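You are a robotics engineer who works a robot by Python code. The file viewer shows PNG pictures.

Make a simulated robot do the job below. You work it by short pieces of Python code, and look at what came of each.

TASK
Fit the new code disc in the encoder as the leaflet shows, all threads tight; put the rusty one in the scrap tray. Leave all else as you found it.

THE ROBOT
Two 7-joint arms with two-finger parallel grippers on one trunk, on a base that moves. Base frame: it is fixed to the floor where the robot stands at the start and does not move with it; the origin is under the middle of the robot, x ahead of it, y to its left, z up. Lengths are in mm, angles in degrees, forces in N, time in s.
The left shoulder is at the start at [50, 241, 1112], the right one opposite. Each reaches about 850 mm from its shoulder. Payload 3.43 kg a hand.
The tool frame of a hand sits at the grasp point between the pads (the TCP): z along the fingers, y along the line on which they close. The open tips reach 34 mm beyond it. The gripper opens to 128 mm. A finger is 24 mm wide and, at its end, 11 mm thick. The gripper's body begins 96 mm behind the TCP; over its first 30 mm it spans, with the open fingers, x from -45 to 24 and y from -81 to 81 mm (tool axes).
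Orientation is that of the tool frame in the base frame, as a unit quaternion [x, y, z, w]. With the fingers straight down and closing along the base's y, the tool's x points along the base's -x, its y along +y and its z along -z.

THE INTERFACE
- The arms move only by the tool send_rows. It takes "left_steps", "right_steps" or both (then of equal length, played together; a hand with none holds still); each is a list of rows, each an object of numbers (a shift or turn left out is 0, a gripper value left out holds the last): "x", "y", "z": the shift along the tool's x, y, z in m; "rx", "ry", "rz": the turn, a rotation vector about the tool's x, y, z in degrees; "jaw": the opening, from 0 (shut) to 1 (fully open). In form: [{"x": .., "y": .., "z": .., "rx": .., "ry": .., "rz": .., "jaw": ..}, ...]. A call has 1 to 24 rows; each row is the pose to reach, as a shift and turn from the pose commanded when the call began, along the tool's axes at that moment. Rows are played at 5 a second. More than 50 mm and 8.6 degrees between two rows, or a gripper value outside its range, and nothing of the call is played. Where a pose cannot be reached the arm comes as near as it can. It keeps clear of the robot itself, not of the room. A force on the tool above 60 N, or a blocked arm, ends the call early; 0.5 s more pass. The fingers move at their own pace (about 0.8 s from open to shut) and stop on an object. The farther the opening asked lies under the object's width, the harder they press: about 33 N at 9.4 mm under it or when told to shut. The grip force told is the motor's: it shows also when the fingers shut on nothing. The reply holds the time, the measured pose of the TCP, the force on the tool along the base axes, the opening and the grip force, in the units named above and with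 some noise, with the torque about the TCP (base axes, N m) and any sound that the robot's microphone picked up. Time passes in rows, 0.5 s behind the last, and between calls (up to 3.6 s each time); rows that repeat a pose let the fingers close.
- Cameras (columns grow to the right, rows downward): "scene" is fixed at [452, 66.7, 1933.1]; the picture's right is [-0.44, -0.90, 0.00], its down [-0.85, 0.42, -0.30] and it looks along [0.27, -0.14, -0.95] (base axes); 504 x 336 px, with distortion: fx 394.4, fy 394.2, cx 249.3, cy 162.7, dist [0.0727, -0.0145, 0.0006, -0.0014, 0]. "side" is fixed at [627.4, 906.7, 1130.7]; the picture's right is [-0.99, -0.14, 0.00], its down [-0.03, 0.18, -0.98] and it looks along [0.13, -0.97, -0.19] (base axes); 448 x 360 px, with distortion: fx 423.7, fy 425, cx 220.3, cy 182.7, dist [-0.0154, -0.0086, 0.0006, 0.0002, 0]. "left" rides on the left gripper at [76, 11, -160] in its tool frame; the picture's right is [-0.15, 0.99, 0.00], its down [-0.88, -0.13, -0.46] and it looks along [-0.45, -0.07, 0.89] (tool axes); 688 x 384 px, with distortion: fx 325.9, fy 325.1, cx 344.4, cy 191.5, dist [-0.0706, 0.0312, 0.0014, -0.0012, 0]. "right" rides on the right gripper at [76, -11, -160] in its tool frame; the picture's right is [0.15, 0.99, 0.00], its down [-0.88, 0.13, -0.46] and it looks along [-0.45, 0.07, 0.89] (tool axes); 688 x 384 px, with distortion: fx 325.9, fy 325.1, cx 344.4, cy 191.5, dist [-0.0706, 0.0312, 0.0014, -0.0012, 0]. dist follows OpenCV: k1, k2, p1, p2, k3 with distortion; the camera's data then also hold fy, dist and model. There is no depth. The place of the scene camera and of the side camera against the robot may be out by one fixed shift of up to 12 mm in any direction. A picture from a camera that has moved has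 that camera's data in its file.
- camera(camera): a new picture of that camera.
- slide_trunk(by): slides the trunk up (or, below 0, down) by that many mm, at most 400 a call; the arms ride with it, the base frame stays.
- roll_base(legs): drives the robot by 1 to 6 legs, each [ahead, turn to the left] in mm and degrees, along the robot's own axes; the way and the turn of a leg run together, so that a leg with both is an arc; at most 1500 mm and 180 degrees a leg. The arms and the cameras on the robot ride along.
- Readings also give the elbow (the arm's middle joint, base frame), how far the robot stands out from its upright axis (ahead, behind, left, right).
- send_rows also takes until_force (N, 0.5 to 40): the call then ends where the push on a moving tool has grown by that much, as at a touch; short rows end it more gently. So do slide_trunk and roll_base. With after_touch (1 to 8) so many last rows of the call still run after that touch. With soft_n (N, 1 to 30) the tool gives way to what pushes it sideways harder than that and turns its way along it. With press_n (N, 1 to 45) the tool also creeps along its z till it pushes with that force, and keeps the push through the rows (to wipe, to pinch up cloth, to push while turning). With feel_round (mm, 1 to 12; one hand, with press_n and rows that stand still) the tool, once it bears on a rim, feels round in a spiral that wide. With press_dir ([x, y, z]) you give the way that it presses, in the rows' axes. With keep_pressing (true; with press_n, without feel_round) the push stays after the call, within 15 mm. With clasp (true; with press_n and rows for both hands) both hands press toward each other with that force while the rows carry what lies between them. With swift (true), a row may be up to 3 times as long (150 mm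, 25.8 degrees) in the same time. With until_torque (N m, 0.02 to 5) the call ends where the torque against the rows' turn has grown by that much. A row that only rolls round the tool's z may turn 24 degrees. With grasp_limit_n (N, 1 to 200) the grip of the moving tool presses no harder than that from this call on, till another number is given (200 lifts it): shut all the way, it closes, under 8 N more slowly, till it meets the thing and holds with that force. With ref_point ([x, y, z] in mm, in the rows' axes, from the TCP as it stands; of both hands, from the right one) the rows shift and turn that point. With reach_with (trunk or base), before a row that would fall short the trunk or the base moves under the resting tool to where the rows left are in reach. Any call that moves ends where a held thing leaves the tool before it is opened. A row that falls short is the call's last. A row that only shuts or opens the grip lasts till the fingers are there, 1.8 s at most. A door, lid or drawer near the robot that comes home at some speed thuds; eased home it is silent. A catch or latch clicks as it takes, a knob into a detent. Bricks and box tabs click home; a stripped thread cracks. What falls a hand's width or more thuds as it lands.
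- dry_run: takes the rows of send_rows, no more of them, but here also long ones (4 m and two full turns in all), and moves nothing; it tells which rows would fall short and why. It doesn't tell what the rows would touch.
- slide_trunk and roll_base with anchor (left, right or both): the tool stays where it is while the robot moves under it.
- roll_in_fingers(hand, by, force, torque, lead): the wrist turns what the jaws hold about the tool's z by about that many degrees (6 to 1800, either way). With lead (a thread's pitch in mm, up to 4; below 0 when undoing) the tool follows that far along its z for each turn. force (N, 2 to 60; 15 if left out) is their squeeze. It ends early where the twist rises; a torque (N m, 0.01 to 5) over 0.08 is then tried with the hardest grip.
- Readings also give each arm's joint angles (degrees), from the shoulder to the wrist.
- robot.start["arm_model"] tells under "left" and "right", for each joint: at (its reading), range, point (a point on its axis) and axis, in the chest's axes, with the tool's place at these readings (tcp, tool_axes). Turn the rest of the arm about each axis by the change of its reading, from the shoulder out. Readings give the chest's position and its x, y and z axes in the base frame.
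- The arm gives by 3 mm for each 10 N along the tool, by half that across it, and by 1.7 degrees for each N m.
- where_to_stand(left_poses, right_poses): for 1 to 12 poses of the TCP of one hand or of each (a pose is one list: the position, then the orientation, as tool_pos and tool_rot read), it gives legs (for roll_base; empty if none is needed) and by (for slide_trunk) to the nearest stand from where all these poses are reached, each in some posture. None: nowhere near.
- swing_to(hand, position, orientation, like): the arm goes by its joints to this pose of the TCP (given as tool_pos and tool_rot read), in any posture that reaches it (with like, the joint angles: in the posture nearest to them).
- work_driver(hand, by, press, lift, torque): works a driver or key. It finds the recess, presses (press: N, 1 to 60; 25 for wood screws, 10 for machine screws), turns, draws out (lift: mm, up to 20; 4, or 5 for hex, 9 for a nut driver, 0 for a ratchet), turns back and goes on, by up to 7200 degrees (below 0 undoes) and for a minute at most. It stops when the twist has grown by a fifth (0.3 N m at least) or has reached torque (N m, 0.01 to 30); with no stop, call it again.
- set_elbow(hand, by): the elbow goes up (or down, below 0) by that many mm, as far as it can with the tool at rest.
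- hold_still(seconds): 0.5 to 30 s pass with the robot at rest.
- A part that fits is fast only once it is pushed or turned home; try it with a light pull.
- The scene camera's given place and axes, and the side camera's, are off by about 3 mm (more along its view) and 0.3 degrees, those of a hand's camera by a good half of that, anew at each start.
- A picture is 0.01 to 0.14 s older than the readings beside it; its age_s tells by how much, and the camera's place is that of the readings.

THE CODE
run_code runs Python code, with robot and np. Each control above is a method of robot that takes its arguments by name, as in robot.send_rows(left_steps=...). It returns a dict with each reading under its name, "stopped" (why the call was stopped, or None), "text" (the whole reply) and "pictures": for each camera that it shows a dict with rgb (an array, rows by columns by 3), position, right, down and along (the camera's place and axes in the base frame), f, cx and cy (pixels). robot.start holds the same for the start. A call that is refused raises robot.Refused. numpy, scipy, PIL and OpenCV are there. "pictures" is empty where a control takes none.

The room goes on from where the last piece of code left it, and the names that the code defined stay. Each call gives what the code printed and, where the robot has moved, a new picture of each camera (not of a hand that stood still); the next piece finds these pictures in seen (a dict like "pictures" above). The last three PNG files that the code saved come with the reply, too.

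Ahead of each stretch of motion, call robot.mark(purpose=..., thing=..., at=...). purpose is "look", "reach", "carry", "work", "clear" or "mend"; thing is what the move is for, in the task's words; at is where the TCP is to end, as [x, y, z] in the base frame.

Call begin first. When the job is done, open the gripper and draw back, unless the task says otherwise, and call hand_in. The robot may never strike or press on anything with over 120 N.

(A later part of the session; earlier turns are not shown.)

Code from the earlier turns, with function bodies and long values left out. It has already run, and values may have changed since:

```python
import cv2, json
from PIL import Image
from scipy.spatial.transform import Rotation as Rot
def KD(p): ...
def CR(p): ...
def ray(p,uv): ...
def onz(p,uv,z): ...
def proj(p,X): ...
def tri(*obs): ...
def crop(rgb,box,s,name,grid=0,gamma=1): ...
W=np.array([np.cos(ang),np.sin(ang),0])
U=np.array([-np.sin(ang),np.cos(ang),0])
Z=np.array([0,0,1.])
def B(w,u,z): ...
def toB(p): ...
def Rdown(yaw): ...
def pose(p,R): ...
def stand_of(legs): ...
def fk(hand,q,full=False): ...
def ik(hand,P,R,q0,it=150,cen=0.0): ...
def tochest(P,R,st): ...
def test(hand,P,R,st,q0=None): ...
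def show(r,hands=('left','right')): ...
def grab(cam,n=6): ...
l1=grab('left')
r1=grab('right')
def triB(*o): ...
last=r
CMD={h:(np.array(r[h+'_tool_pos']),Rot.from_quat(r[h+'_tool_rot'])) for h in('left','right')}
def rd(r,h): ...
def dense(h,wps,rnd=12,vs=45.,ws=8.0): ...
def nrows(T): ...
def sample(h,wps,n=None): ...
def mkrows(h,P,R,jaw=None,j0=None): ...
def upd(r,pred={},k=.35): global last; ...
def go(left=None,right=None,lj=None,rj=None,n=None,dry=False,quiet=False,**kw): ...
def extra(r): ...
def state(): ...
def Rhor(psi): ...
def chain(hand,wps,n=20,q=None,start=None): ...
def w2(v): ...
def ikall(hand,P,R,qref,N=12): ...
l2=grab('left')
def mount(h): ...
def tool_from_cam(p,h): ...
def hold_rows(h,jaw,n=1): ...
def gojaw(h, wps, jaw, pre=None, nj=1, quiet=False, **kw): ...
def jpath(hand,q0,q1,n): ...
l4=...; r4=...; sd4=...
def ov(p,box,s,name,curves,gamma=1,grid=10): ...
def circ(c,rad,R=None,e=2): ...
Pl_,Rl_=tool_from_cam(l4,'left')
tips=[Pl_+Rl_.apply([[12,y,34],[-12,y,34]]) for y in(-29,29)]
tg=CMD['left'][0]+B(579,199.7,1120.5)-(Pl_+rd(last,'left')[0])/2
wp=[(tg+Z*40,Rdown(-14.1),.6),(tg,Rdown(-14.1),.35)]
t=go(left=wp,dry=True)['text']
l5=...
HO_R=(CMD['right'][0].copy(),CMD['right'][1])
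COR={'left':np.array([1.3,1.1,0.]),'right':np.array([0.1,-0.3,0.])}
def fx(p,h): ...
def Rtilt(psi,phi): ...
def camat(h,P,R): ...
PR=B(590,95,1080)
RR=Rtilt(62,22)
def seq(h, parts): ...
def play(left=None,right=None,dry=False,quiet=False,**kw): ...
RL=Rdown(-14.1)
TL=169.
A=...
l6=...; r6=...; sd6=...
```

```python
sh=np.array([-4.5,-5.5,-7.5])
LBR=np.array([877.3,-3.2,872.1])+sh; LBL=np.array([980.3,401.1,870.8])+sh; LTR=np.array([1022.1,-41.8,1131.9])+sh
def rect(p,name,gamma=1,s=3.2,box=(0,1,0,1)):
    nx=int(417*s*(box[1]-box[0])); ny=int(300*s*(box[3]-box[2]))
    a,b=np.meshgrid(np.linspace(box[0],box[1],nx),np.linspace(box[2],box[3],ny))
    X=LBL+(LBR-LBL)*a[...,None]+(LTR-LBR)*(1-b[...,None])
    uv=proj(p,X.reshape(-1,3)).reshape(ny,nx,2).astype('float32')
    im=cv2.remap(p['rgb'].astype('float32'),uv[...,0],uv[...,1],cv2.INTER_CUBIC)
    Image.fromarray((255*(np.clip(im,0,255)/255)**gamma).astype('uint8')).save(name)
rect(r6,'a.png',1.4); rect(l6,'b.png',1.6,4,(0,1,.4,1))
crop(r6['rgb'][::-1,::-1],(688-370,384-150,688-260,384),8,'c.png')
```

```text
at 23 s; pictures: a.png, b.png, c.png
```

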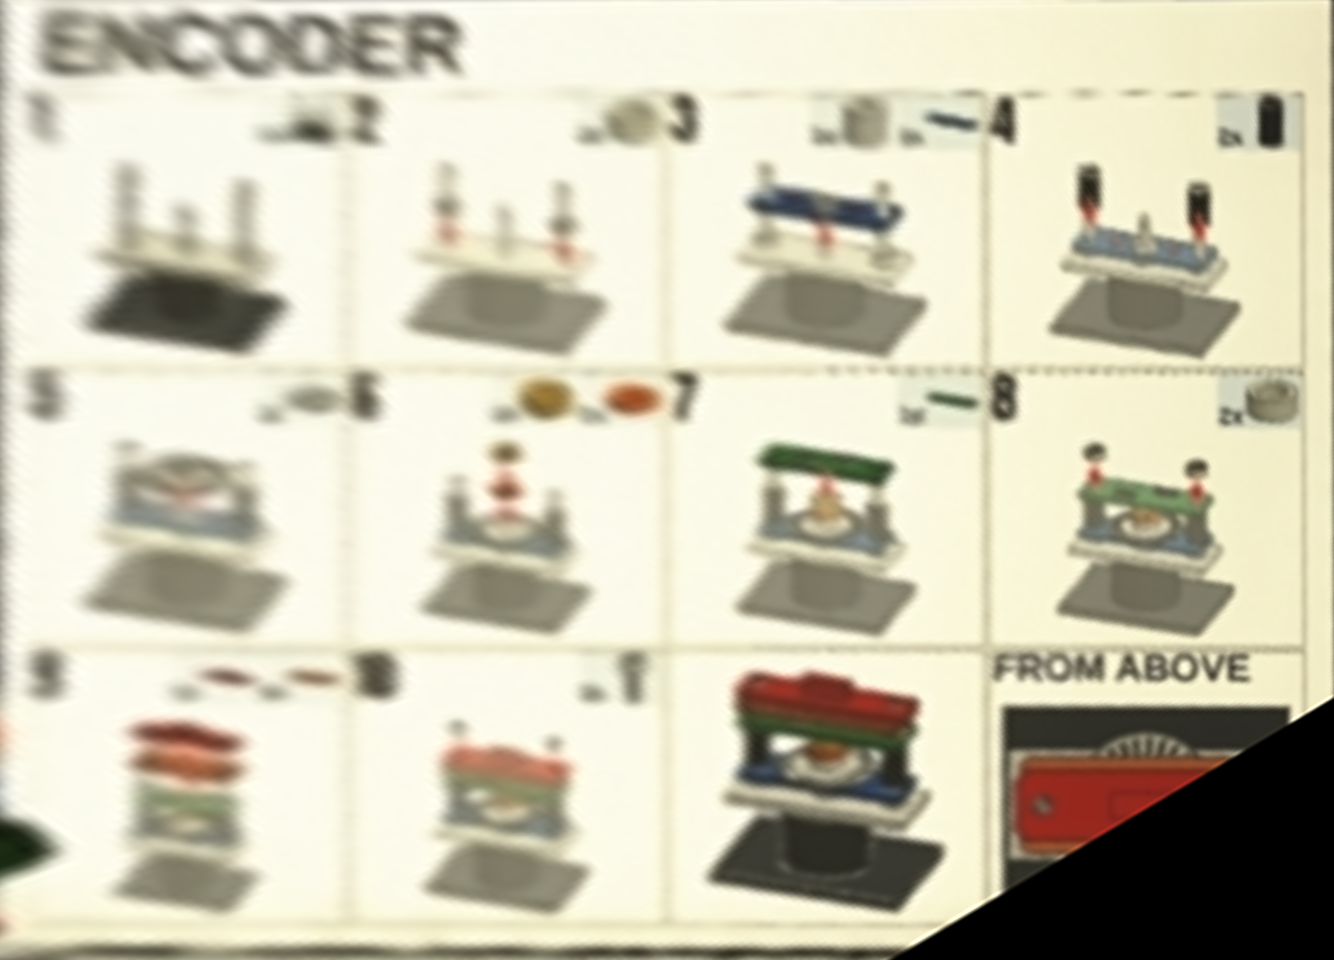

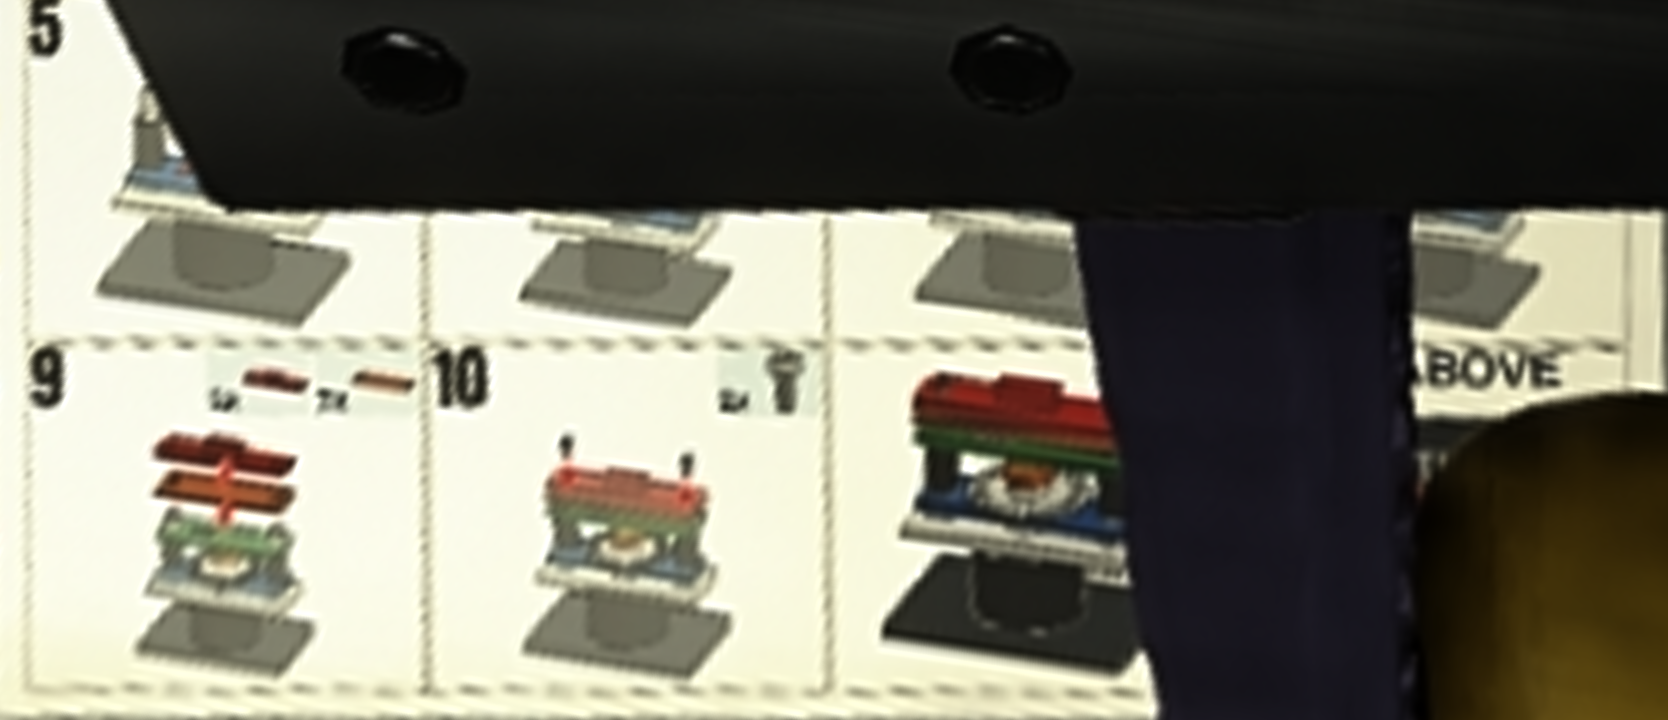

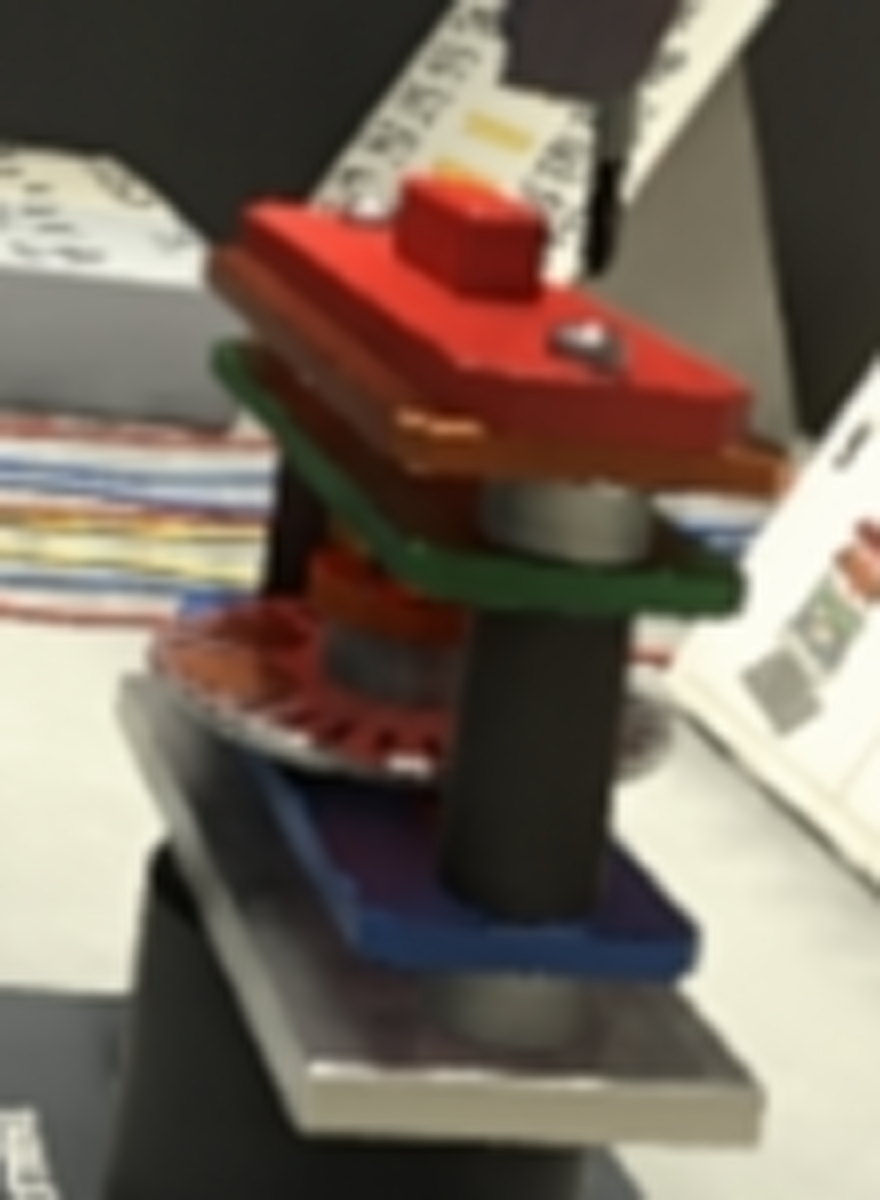

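```python
robot.mark(purpose='work',thing='right cover screw',at=CMD['left'][0].tolist())
r=robot.work_driver(hand='left',by=-720,press=10,lift=4)
print(r['text']); last=r; CMD['left']=rd(r,'left'); show(r,('left',))
l7=grab('left');r7=grab('right');sd7=grab('side')
crop(l7['rgb'],(290,60,410,160),8,'a.png',10)
crop(sd7['rgb'],(190,120,260,180),14,'b.png',10)
crop(r7['rgb'][::-1,::-1],(688-350,384-140,688-265,384-70),12,'c.png')
```

```text
time_s: 72.8
left_tool_pos: [720.6, 76.5, 1189.5]
left_tool_rot: [0.887, 0.461, -0.001, -0.006]
left_contact_force: [0.1, -0.1, -1.7]
left_torque: [-0.05, 0.01, 0.0]
left_finger_gap: 29.0
left_grasp_force: 32.6
left_joint angles: [120.9, -2.5, -102.0, 53.7, -57.4, 98.9, 115.2]
left_elbow: [563.3, 321.4, 1372.8]
right_tool_pos: [596.8, -52.1, 1080.8]
right_tool_rot: [-0.426, 0.711, 0.289, 0.479]
right_contact_force: [1.5, 0.3, 0.3]
right_torque: [-0.01, 0.0, -0.03]
right_finger_gap: 47.9
right_grasp_force: 0.2
right_joint angles: [52.3, 90.4, -63.4, 133.0, -41.2, 26.6, 117.5]
right_elbow: [249.8, -412.4, 1212.6]
trunk travel left (down, up): [-390.0, 11.0]
robot x, y, heading: [230.2, 138.7, -5.0]
stands out: [570.0, 280.0, 294.0, 614.0]
chest position: [227.8, 140.3, 1217.4]
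chest axes: [[0.9964, -0.085, -0.0001], [0.085, 0.9964, 0.0], [0.0001, 0.0, 1.0]]
turned: -718.0
t 72.8 stopped: None
left pos [720.6, 76.5, 1189.5] B [ 680.3  249.7 1189.5] rot [0.887, 0.461, -0.001, -0.006] F [0.1, -0.1, -1.7] T [-0.05, 0.01, 0.0] gap 29.0 grip 32.6 q [120.9, -2.5, -102.0, 53.7, -57.4, 98.9, 115.2]
at 73 s; pictures: scene, left, side, a.png, b.png, c.png
```

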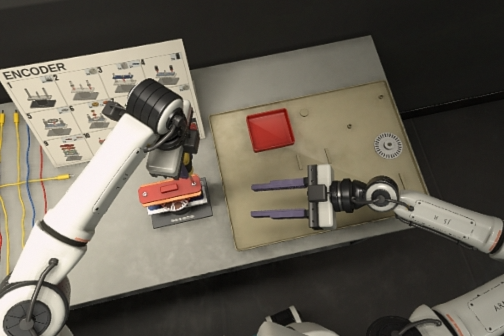

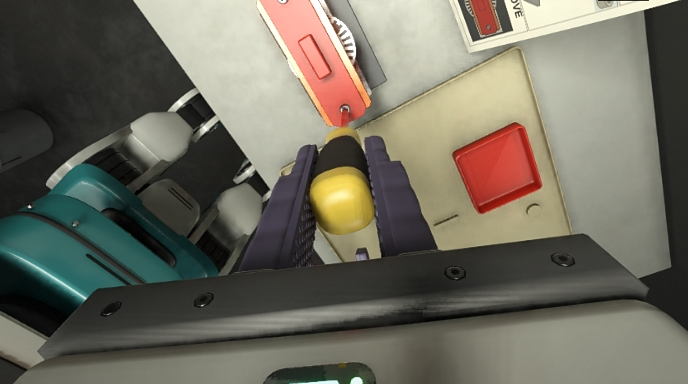

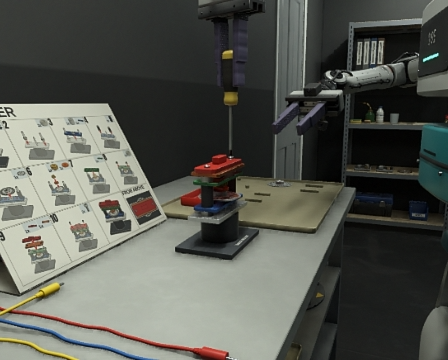

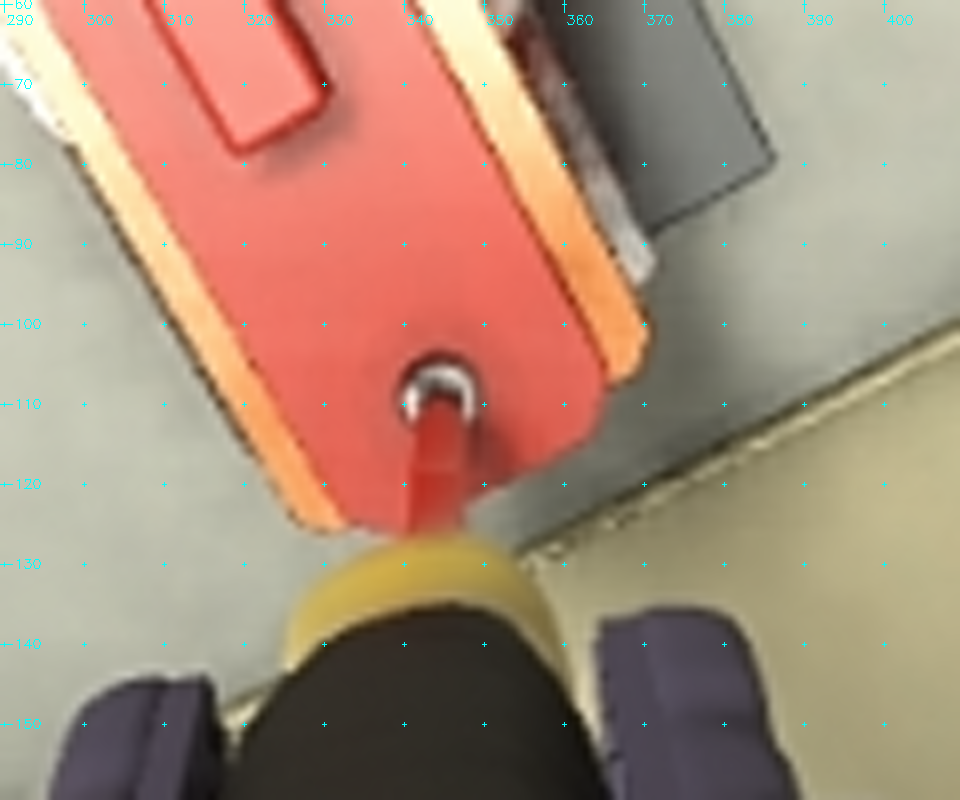

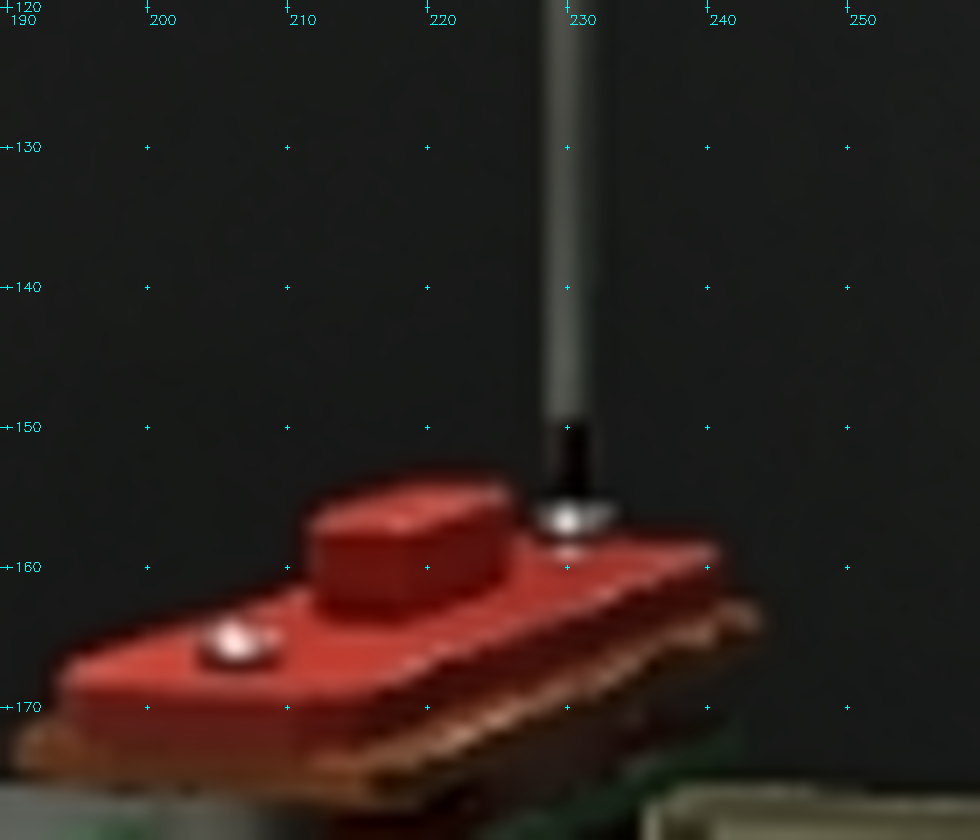

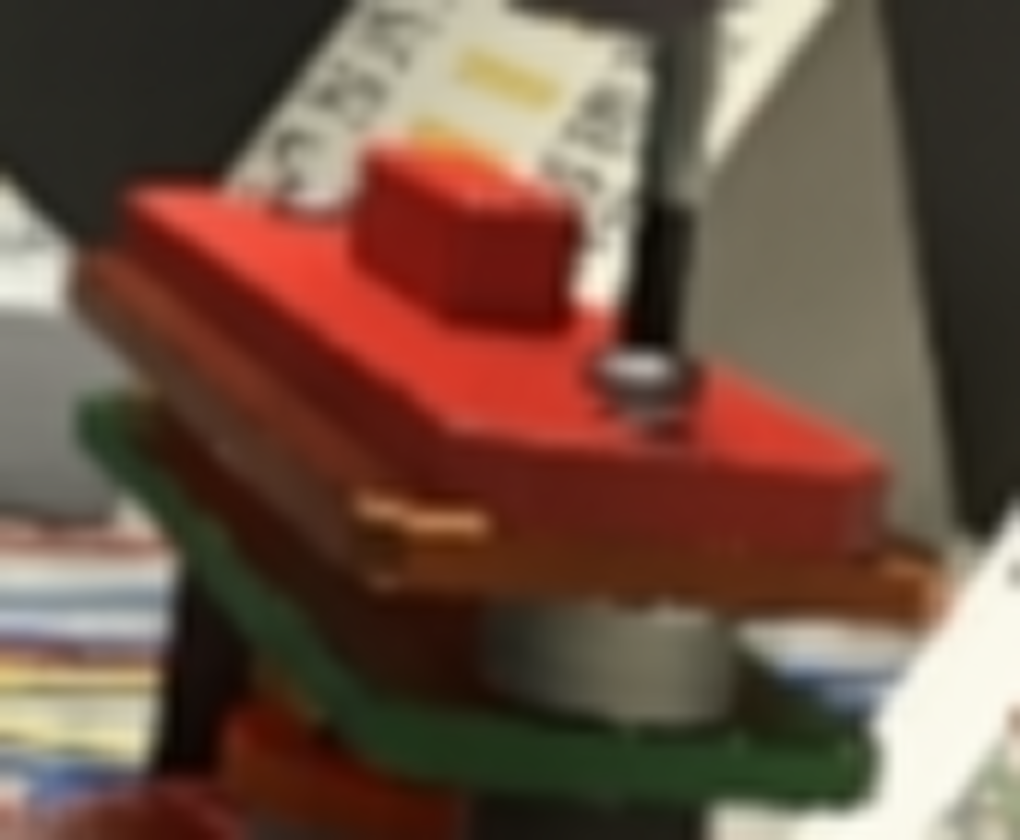

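```python
def drv(by,**kw):
    global last
    r=robot.work_driver(hand='left',by=by,press=kw.pop('press',10),lift=kw.pop('lift',4),**kw)
    last=r; CMD['left']=rd(r,'left'); show(r,('left',)); extra(r); return r
def strip(ps,box,s,name,flip=False,gamma=1):
    ims=[]
    for p in ps:
        crop(p['rgb'],box,s,name,5,gamma); a=np.array(Image.open(name)); ims.append(a[::-1,::-1] if flip else a)
    Image.fromarray(np.hstack(ims)).save(name)
r=drv(-900)
r8=grab('right');sd8=grab('side')
strip([sd6,sd7,sd8],(220,142,242,166),18,'a.png')
strip([r6,r7,r8],(284,98,310,128),16,'b.png',True)
```

```text
t 122.2 stopped: None
left pos [720.3, 76.4, 1193.2] B [ 680.   249.6 1193.2] rot [0.984, 0.179, 0.002, 0.0] F [0.4, -0.2, -0.3] T [-0.01, 0.01, 0.03] gap 29.0 grip 33.4 q [118.5, -1.4, -96.0, 54.8, -63.0, 101.0, 82.6]
  >> turned: -899.0
at 122 s; pictures: scene, left, side, a.png, b.png
```

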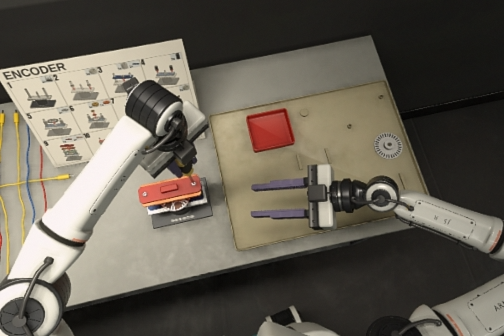

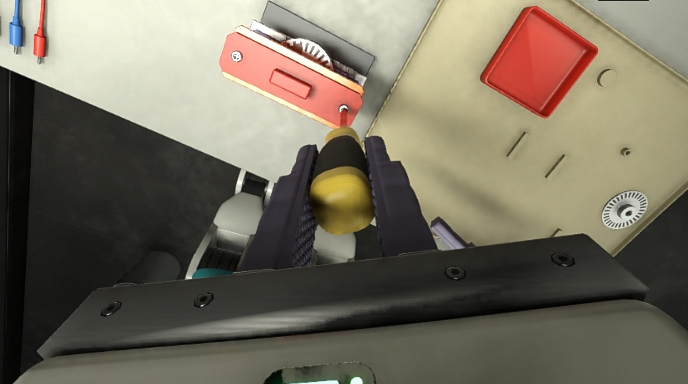

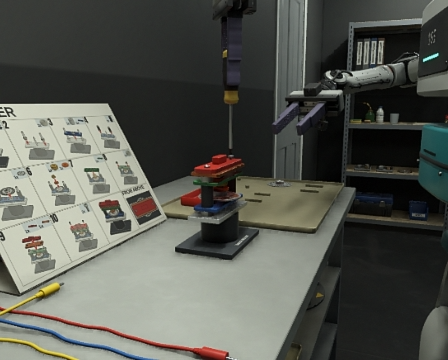

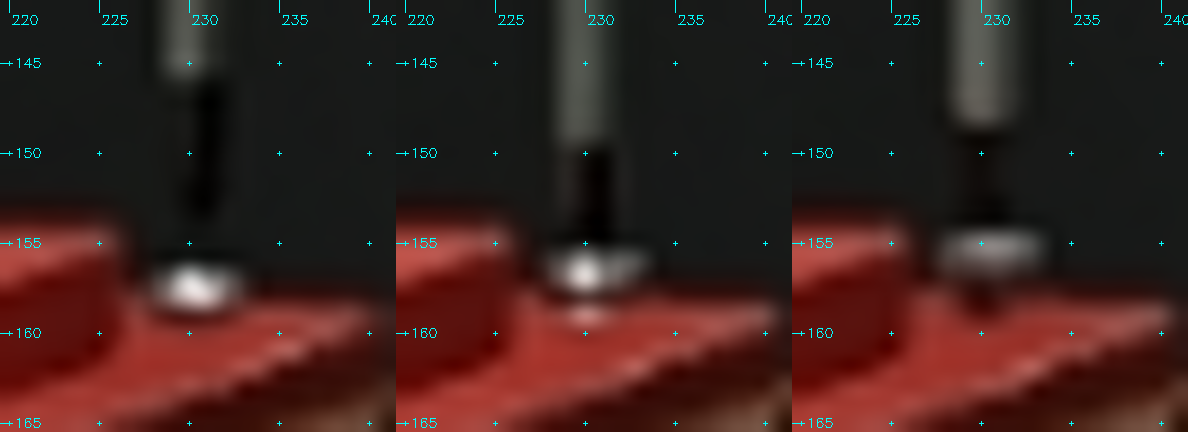

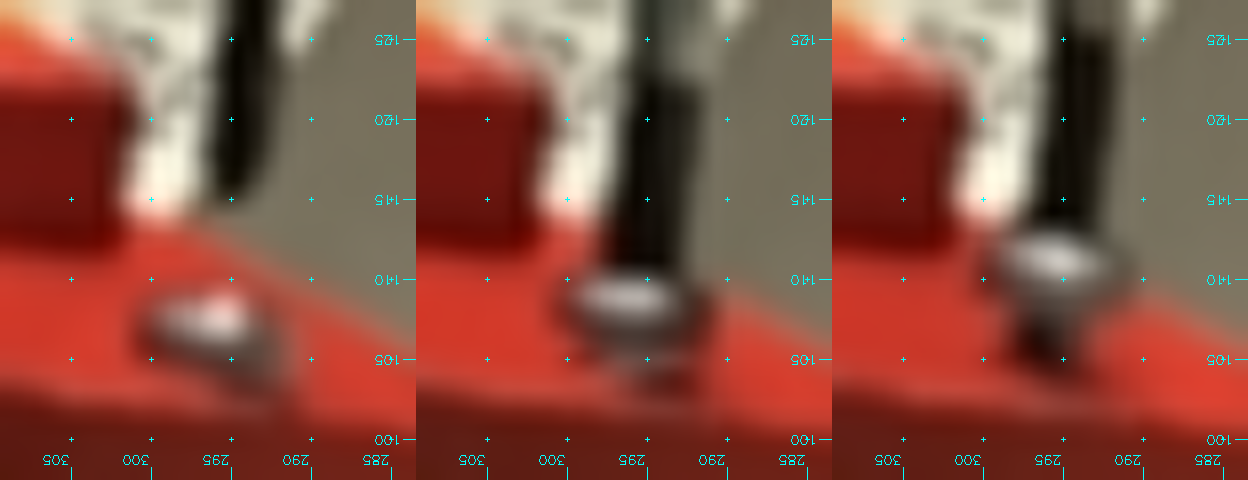

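```python
r=drv(-900)
r9=grab('right');sd9=grab('side')
strip([sd7,sd8,sd9],(220,142,242,166),18,'a.png')
strip([r7,r8,r9],(284,98,310,128),16,'b.png',True)
```

```text
t 164.4 stopped: it comes no further out
left pos [720.1, 75.0, 1197.4] B [ 680.1  248.2 1197.4] rot [0.999, 0.043, 0.001, -0.001] F [-0.1, -0.2, -1.3] T [0.01, -0.04, -0.01] gap 29.0 grip 33.6 q [120.5, -2.2, -98.9, 53.4, -59.8, 100.5, 65.8]
  >> turned: -730.0
  >> stopped: it comes no further out
at 164 s; pictures: scene, left, side, a.png, b.png
```

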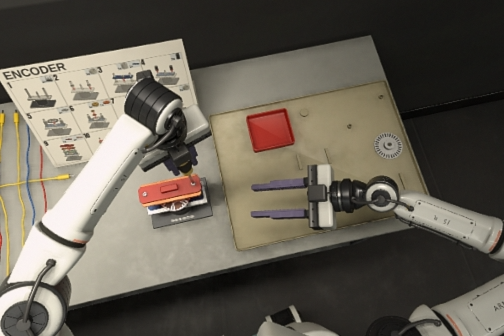

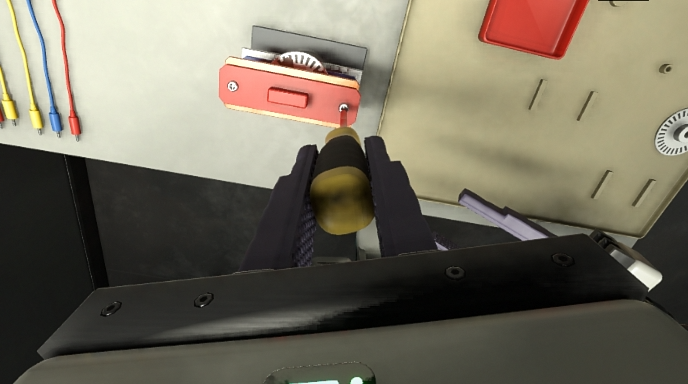

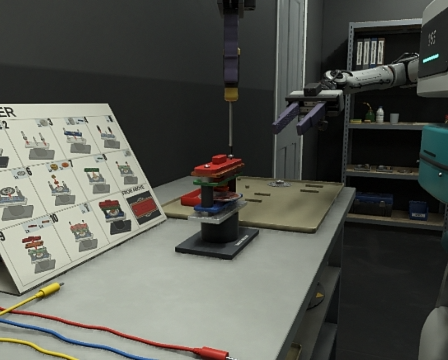

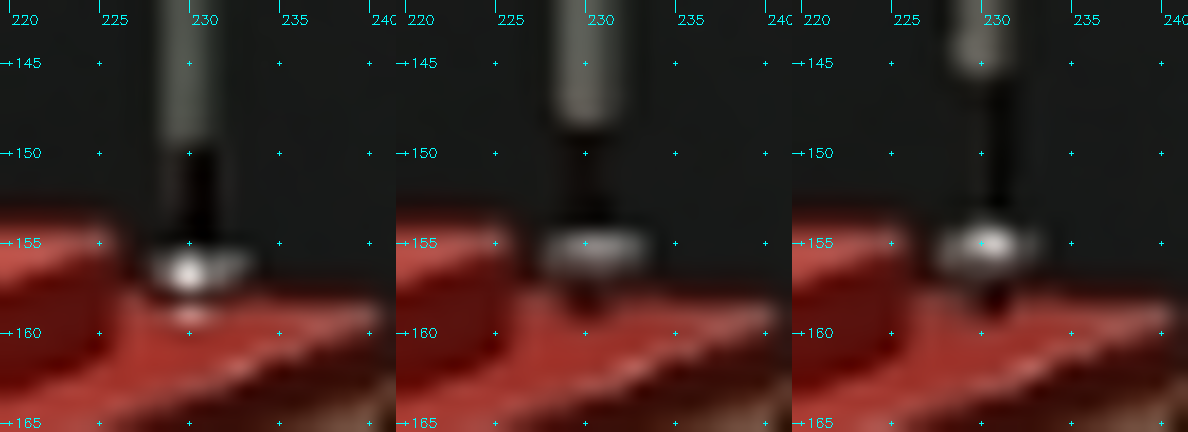

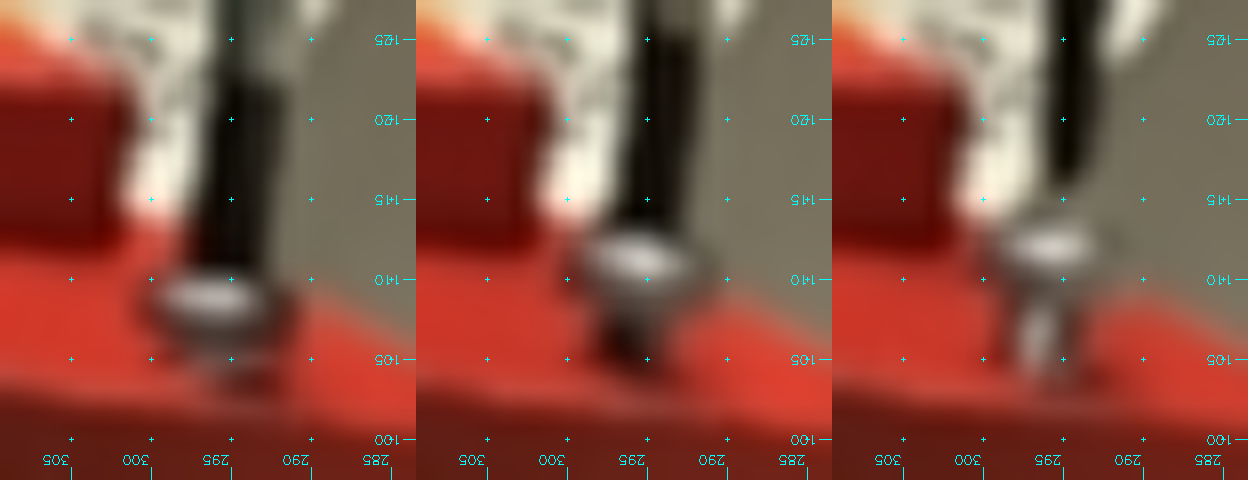

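```python
l9=grab('left')
def blob(p,uv,rad=7):
    # centre of a non-red round head on the red cover
    x0,y0=int(round(uv[0])),int(round(uv[1])); a=p['rgb'][y0-rad:y0+rad+1,x0-rad:x0+rad+1]
    red=(a[...,0]-a[...,1])/(a[...,0]+a[...,1]+10); bg=np.median(np.r_[red[0],red[-1],red[:,0],red[:,-1]])
    w=np.clip(1-red/bg-.15,0,.7); ys,xs=np.mgrid[-rad:rad+1,-rad:rad+1]
    return np.array([x0+(w*xs).sum()/w.sum(),y0+(w*ys).sum()/w.sum()])
for p,uv in((l6,(457.3,93)),(l9,(232.5,86.5)),(l5,(530.5,208)),(l2,(492.2,166.8))):
    b=blob(p,uv,8); print(b.round(1),toB(onz(fx(p,'left'),b,1018)).round(1),toB(onz(p,b,1018)).round(1))
for p,uv,z in((l6,(345.3,106.8),1018),(l9,(343.3,107.5),1022.7)):
    print('R',toB(onz(fx(p,'left'),uv,z)).round(1),toB(onz(p,uv,z)).round(1), toB(tool_from_cam(p,'left')[0]).round(1))
crop(l9['rgb'],(210,50,380,140),8,'a.png',10)
```

```text
[457.2  92.6] [ 679.8  365.1 1018. ] [ 678.5  363.8 1018. ]
[231.9  86. ] [ 682.   364.8 1018. ] [ 682.9  366.1 1018. ]
[530.3 207.6] [ 681.   364.5 1018. ] [ 679.5  363.1 1018. ]
[492.1 166.6] [ 678.   364.8 1018. ] [ 676.6  363.4 1018. ]
R [ 678.5  249.6 1018. ] [ 677.3  248.5 1018. ] [ 679.3  247.8 1195.6]
R [ 681.8  249.9 1022.7] [ 682.7  251.3 1022.7] [ 680.3  248.7 1195.7]
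at 164 s; pictures: a.png
```

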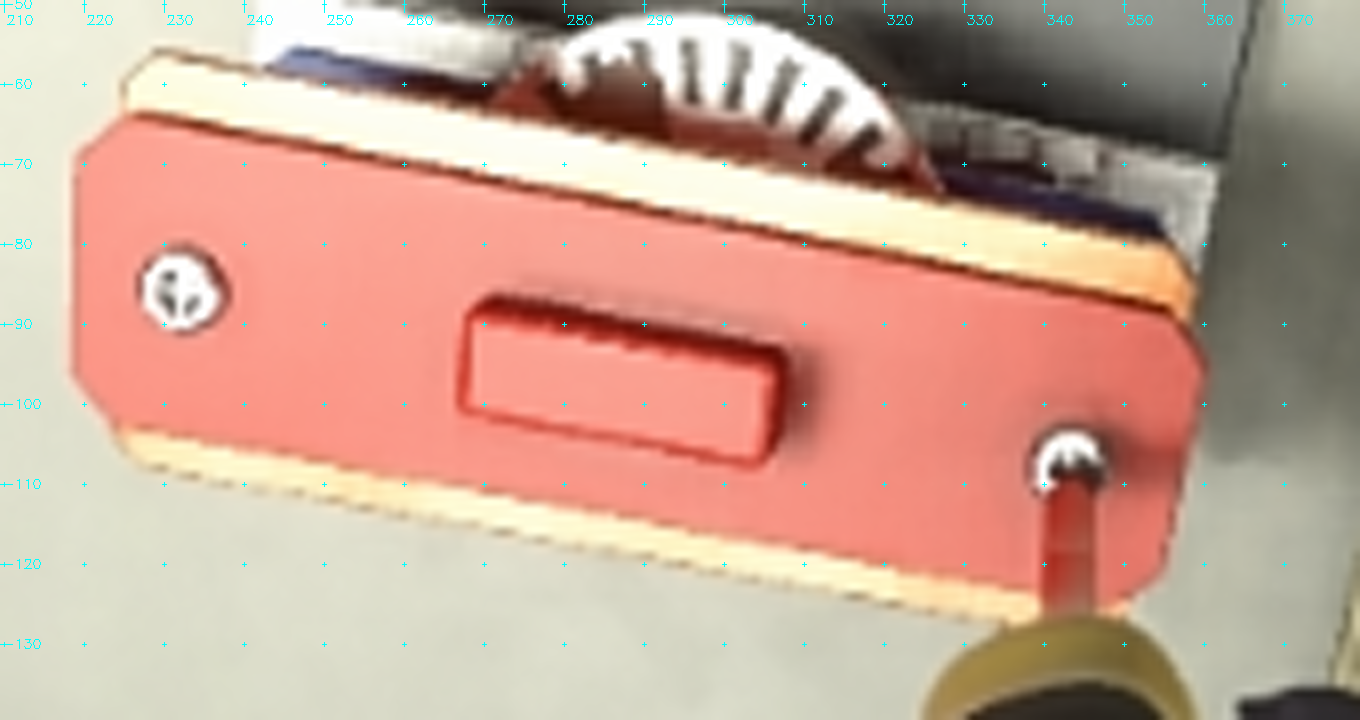

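```python
Rl=Rdown(175.1)
print((Rl.inv()*CMD['left'][1]).magnitude()*57.3)
tg=B(680.8,364.8,1197.3)
robot.mark(purpose='reach',thing='left cover screw',at=tg.tolist())
r=play(left=[('m',[(B(680.2,252,1214),Rl,.35),(B(680.7,355,1214),Rl,.8),(tg,Rl,.35)])])
l10=grab('left');sd10=grab('side')
crop(l10['rgb'],(315,80,375,140),12,'a.png',10)
crop(sd10['rgb'],(190,140,230,180),18,'b.png',10)
```

```text
9.831383609354882
t 166.6 stopped: None
left pos [749.3, 186.0, 1198.4] B [ 681.4  362.9 1198.4] rot [0.999, -0.043, 0.001, -0.002] F [0.8, 0.7, -0.5] T [0.0, -0.02, 0.0] gap 29.0 grip 33.2 q [120.0, 15.0, -98.7, 65.0, -63.6, 101.7, 50.5]
  >> left joints allow a turn about the tool's z of: [220.0, -140.0]
  err left [ 0.6 -1.9  1.1] [ 0.22 -0.12 -0.03]
at 167 s; pictures: scene, left, side, a.png, b.png
```

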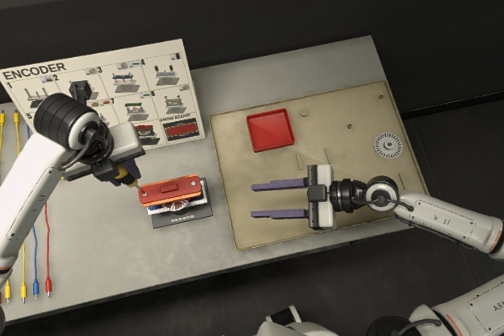

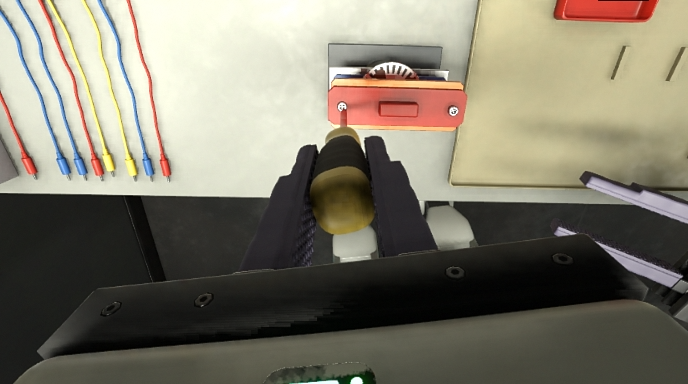

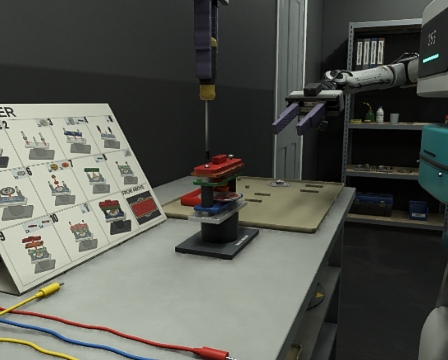

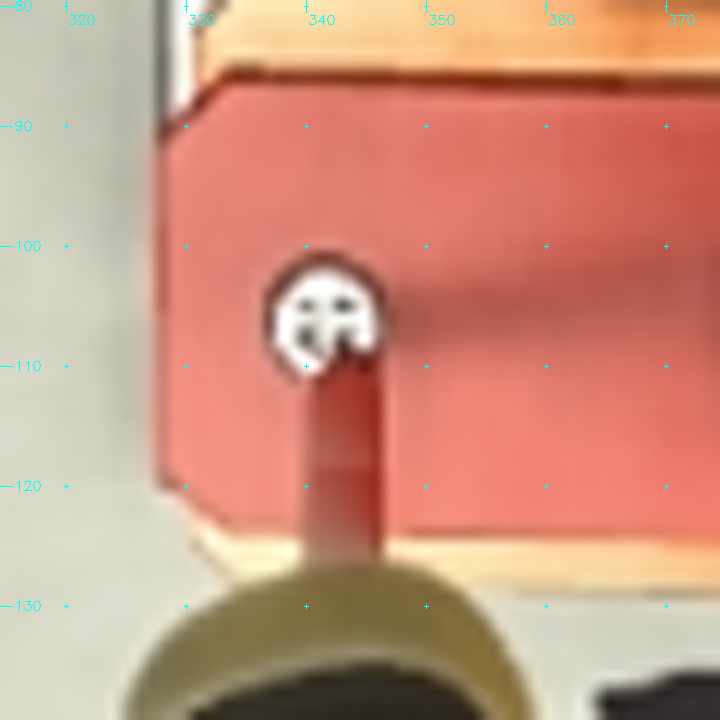

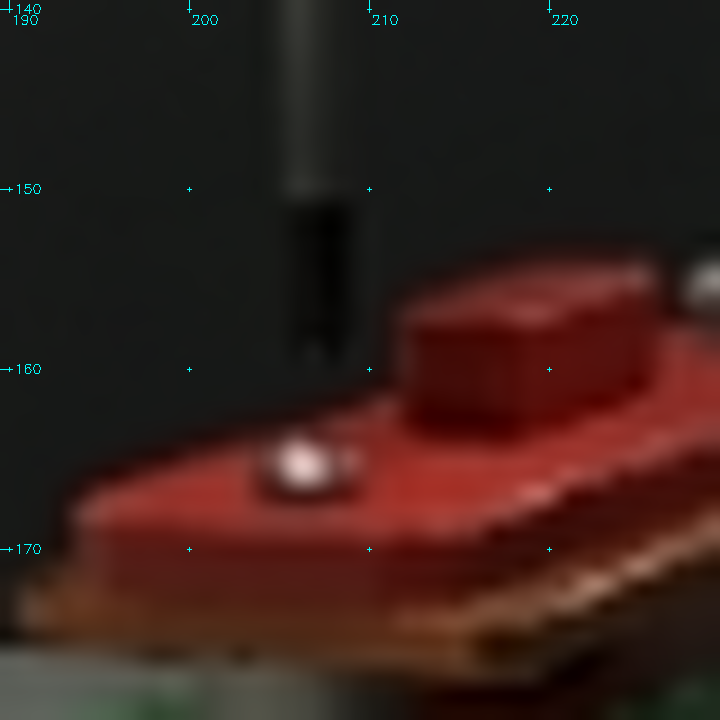

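```python
tg=CMD['left'][0]+U*1.8+W*0.2-Z*1.5
r=play(left=[('m',[(tg,CMD['left'][1])])])
robot.mark(purpose='work',thing='left cover screw',at=tg.tolist())
r=drv(-2400)
sd11=grab('side');l11=grab('left')
strip([sd10,sd11],(195,148,219,172),18,'a.png')
```

```text
t 167.0 stopped: None
left pos [751.1, 187.0, 1197.2] B [ 682.9  364.3 1197.2] rot [0.999, -0.043, 0.001, -0.002] F [0.4, 0.4, -0.4] T [0.03, -0.01, -0.04] gap 29.0 grip 32.8 q [119.8, 15.1, -98.8, 64.9, -63.8, 101.6, 50.2]
  >> left joints allow a turn about the tool's z of: [220.0, -140.0]
  err left [ 1.7 -1.6  1. ] [ 0.15 -0.08 -0.02]
t 220.5 stopped: None
left pos [747.1, 191.0, 1194.1] B [ 678.1  367.3 1194.1] rot [0.687, 0.726, 0.002, -0.004] F [0.0, 0.3, -1.2] T [-0.04, 0.0, 0.0] gap 29.0 grip 33.2 q [131.1, 11.8, -120.1, 66.0, -46.4, 91.7, 141.8]
  >> turned: -766.0
at 221 s; pictures: scene, left, side, a.png
```

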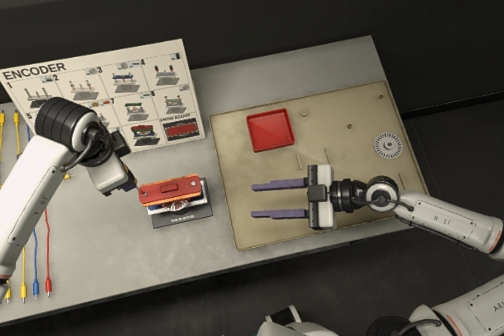

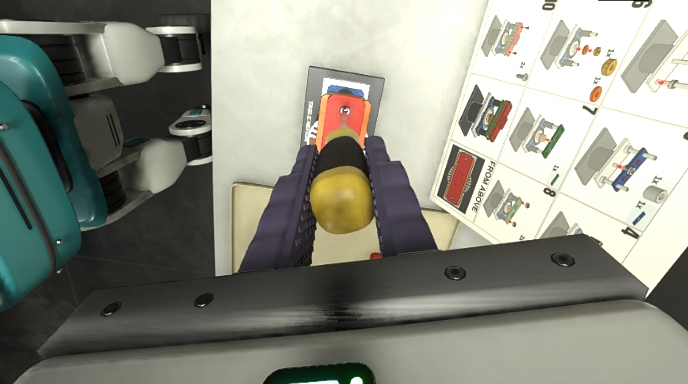

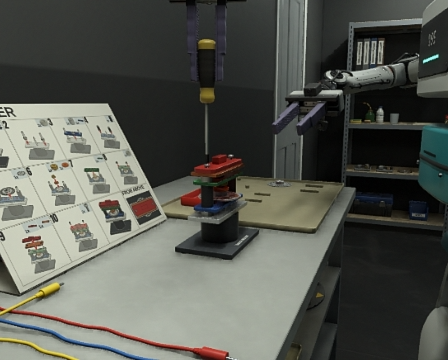

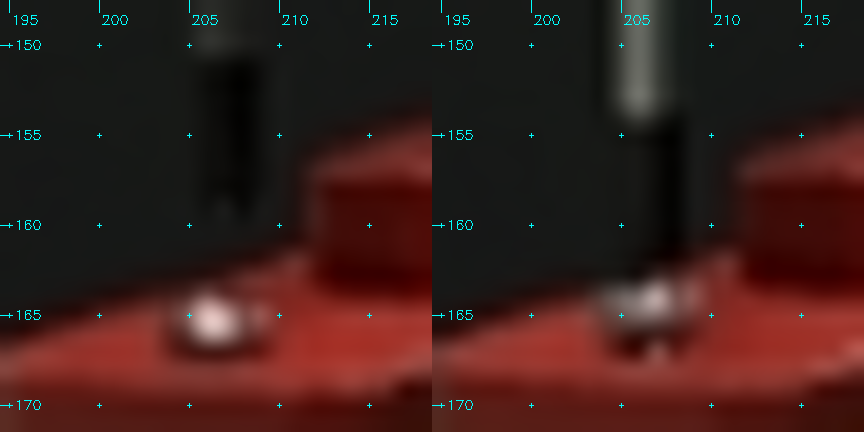

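```python
rect(l11,'b.png',1.6,4,(.2,1,.05,1))
for i in range(3):
    r=drv(-2400)
    if r['stopped']: break
sd12=grab('side');l12=grab('left');r12=grab('right')
strip([sd10,sd11,sd12],(195,148,219,172),18,'a.png')
```

```text
t 266.9 stopped: None
left pos [748.4, 188.6, 1197.0] B [ 679.9  365.2 1197. ] rot [0.782, 0.624, 0.01, -0.003] F [-0.3, 0.4, -1.3] T [0.01, -0.04, 0.0] gap 29.0 grip 33.0 q [128.3, 12.7, -113.7, 65.5, -51.9, 94.9, 128.3]
  >> turned: -1090.0
t 286.1 stopped: it comes no further out
left pos [748.9, 188.1, 1197.3] B [ 680.5  364.9 1197.3] rot [0.823, 0.569, 0.007, -0.007] F [0.4, 1.2, -1.0] T [0.0, -0.01, -0.02] gap 29.0 grip 32.9 q [125.3, 13.5, -108.6, 65.1, -56.2, 97.4, 122.1]
  >> turned: -365.0
  >> stopped: it comes no further out
at 286 s; pictures: scene, left, side, b.png, a.png
```

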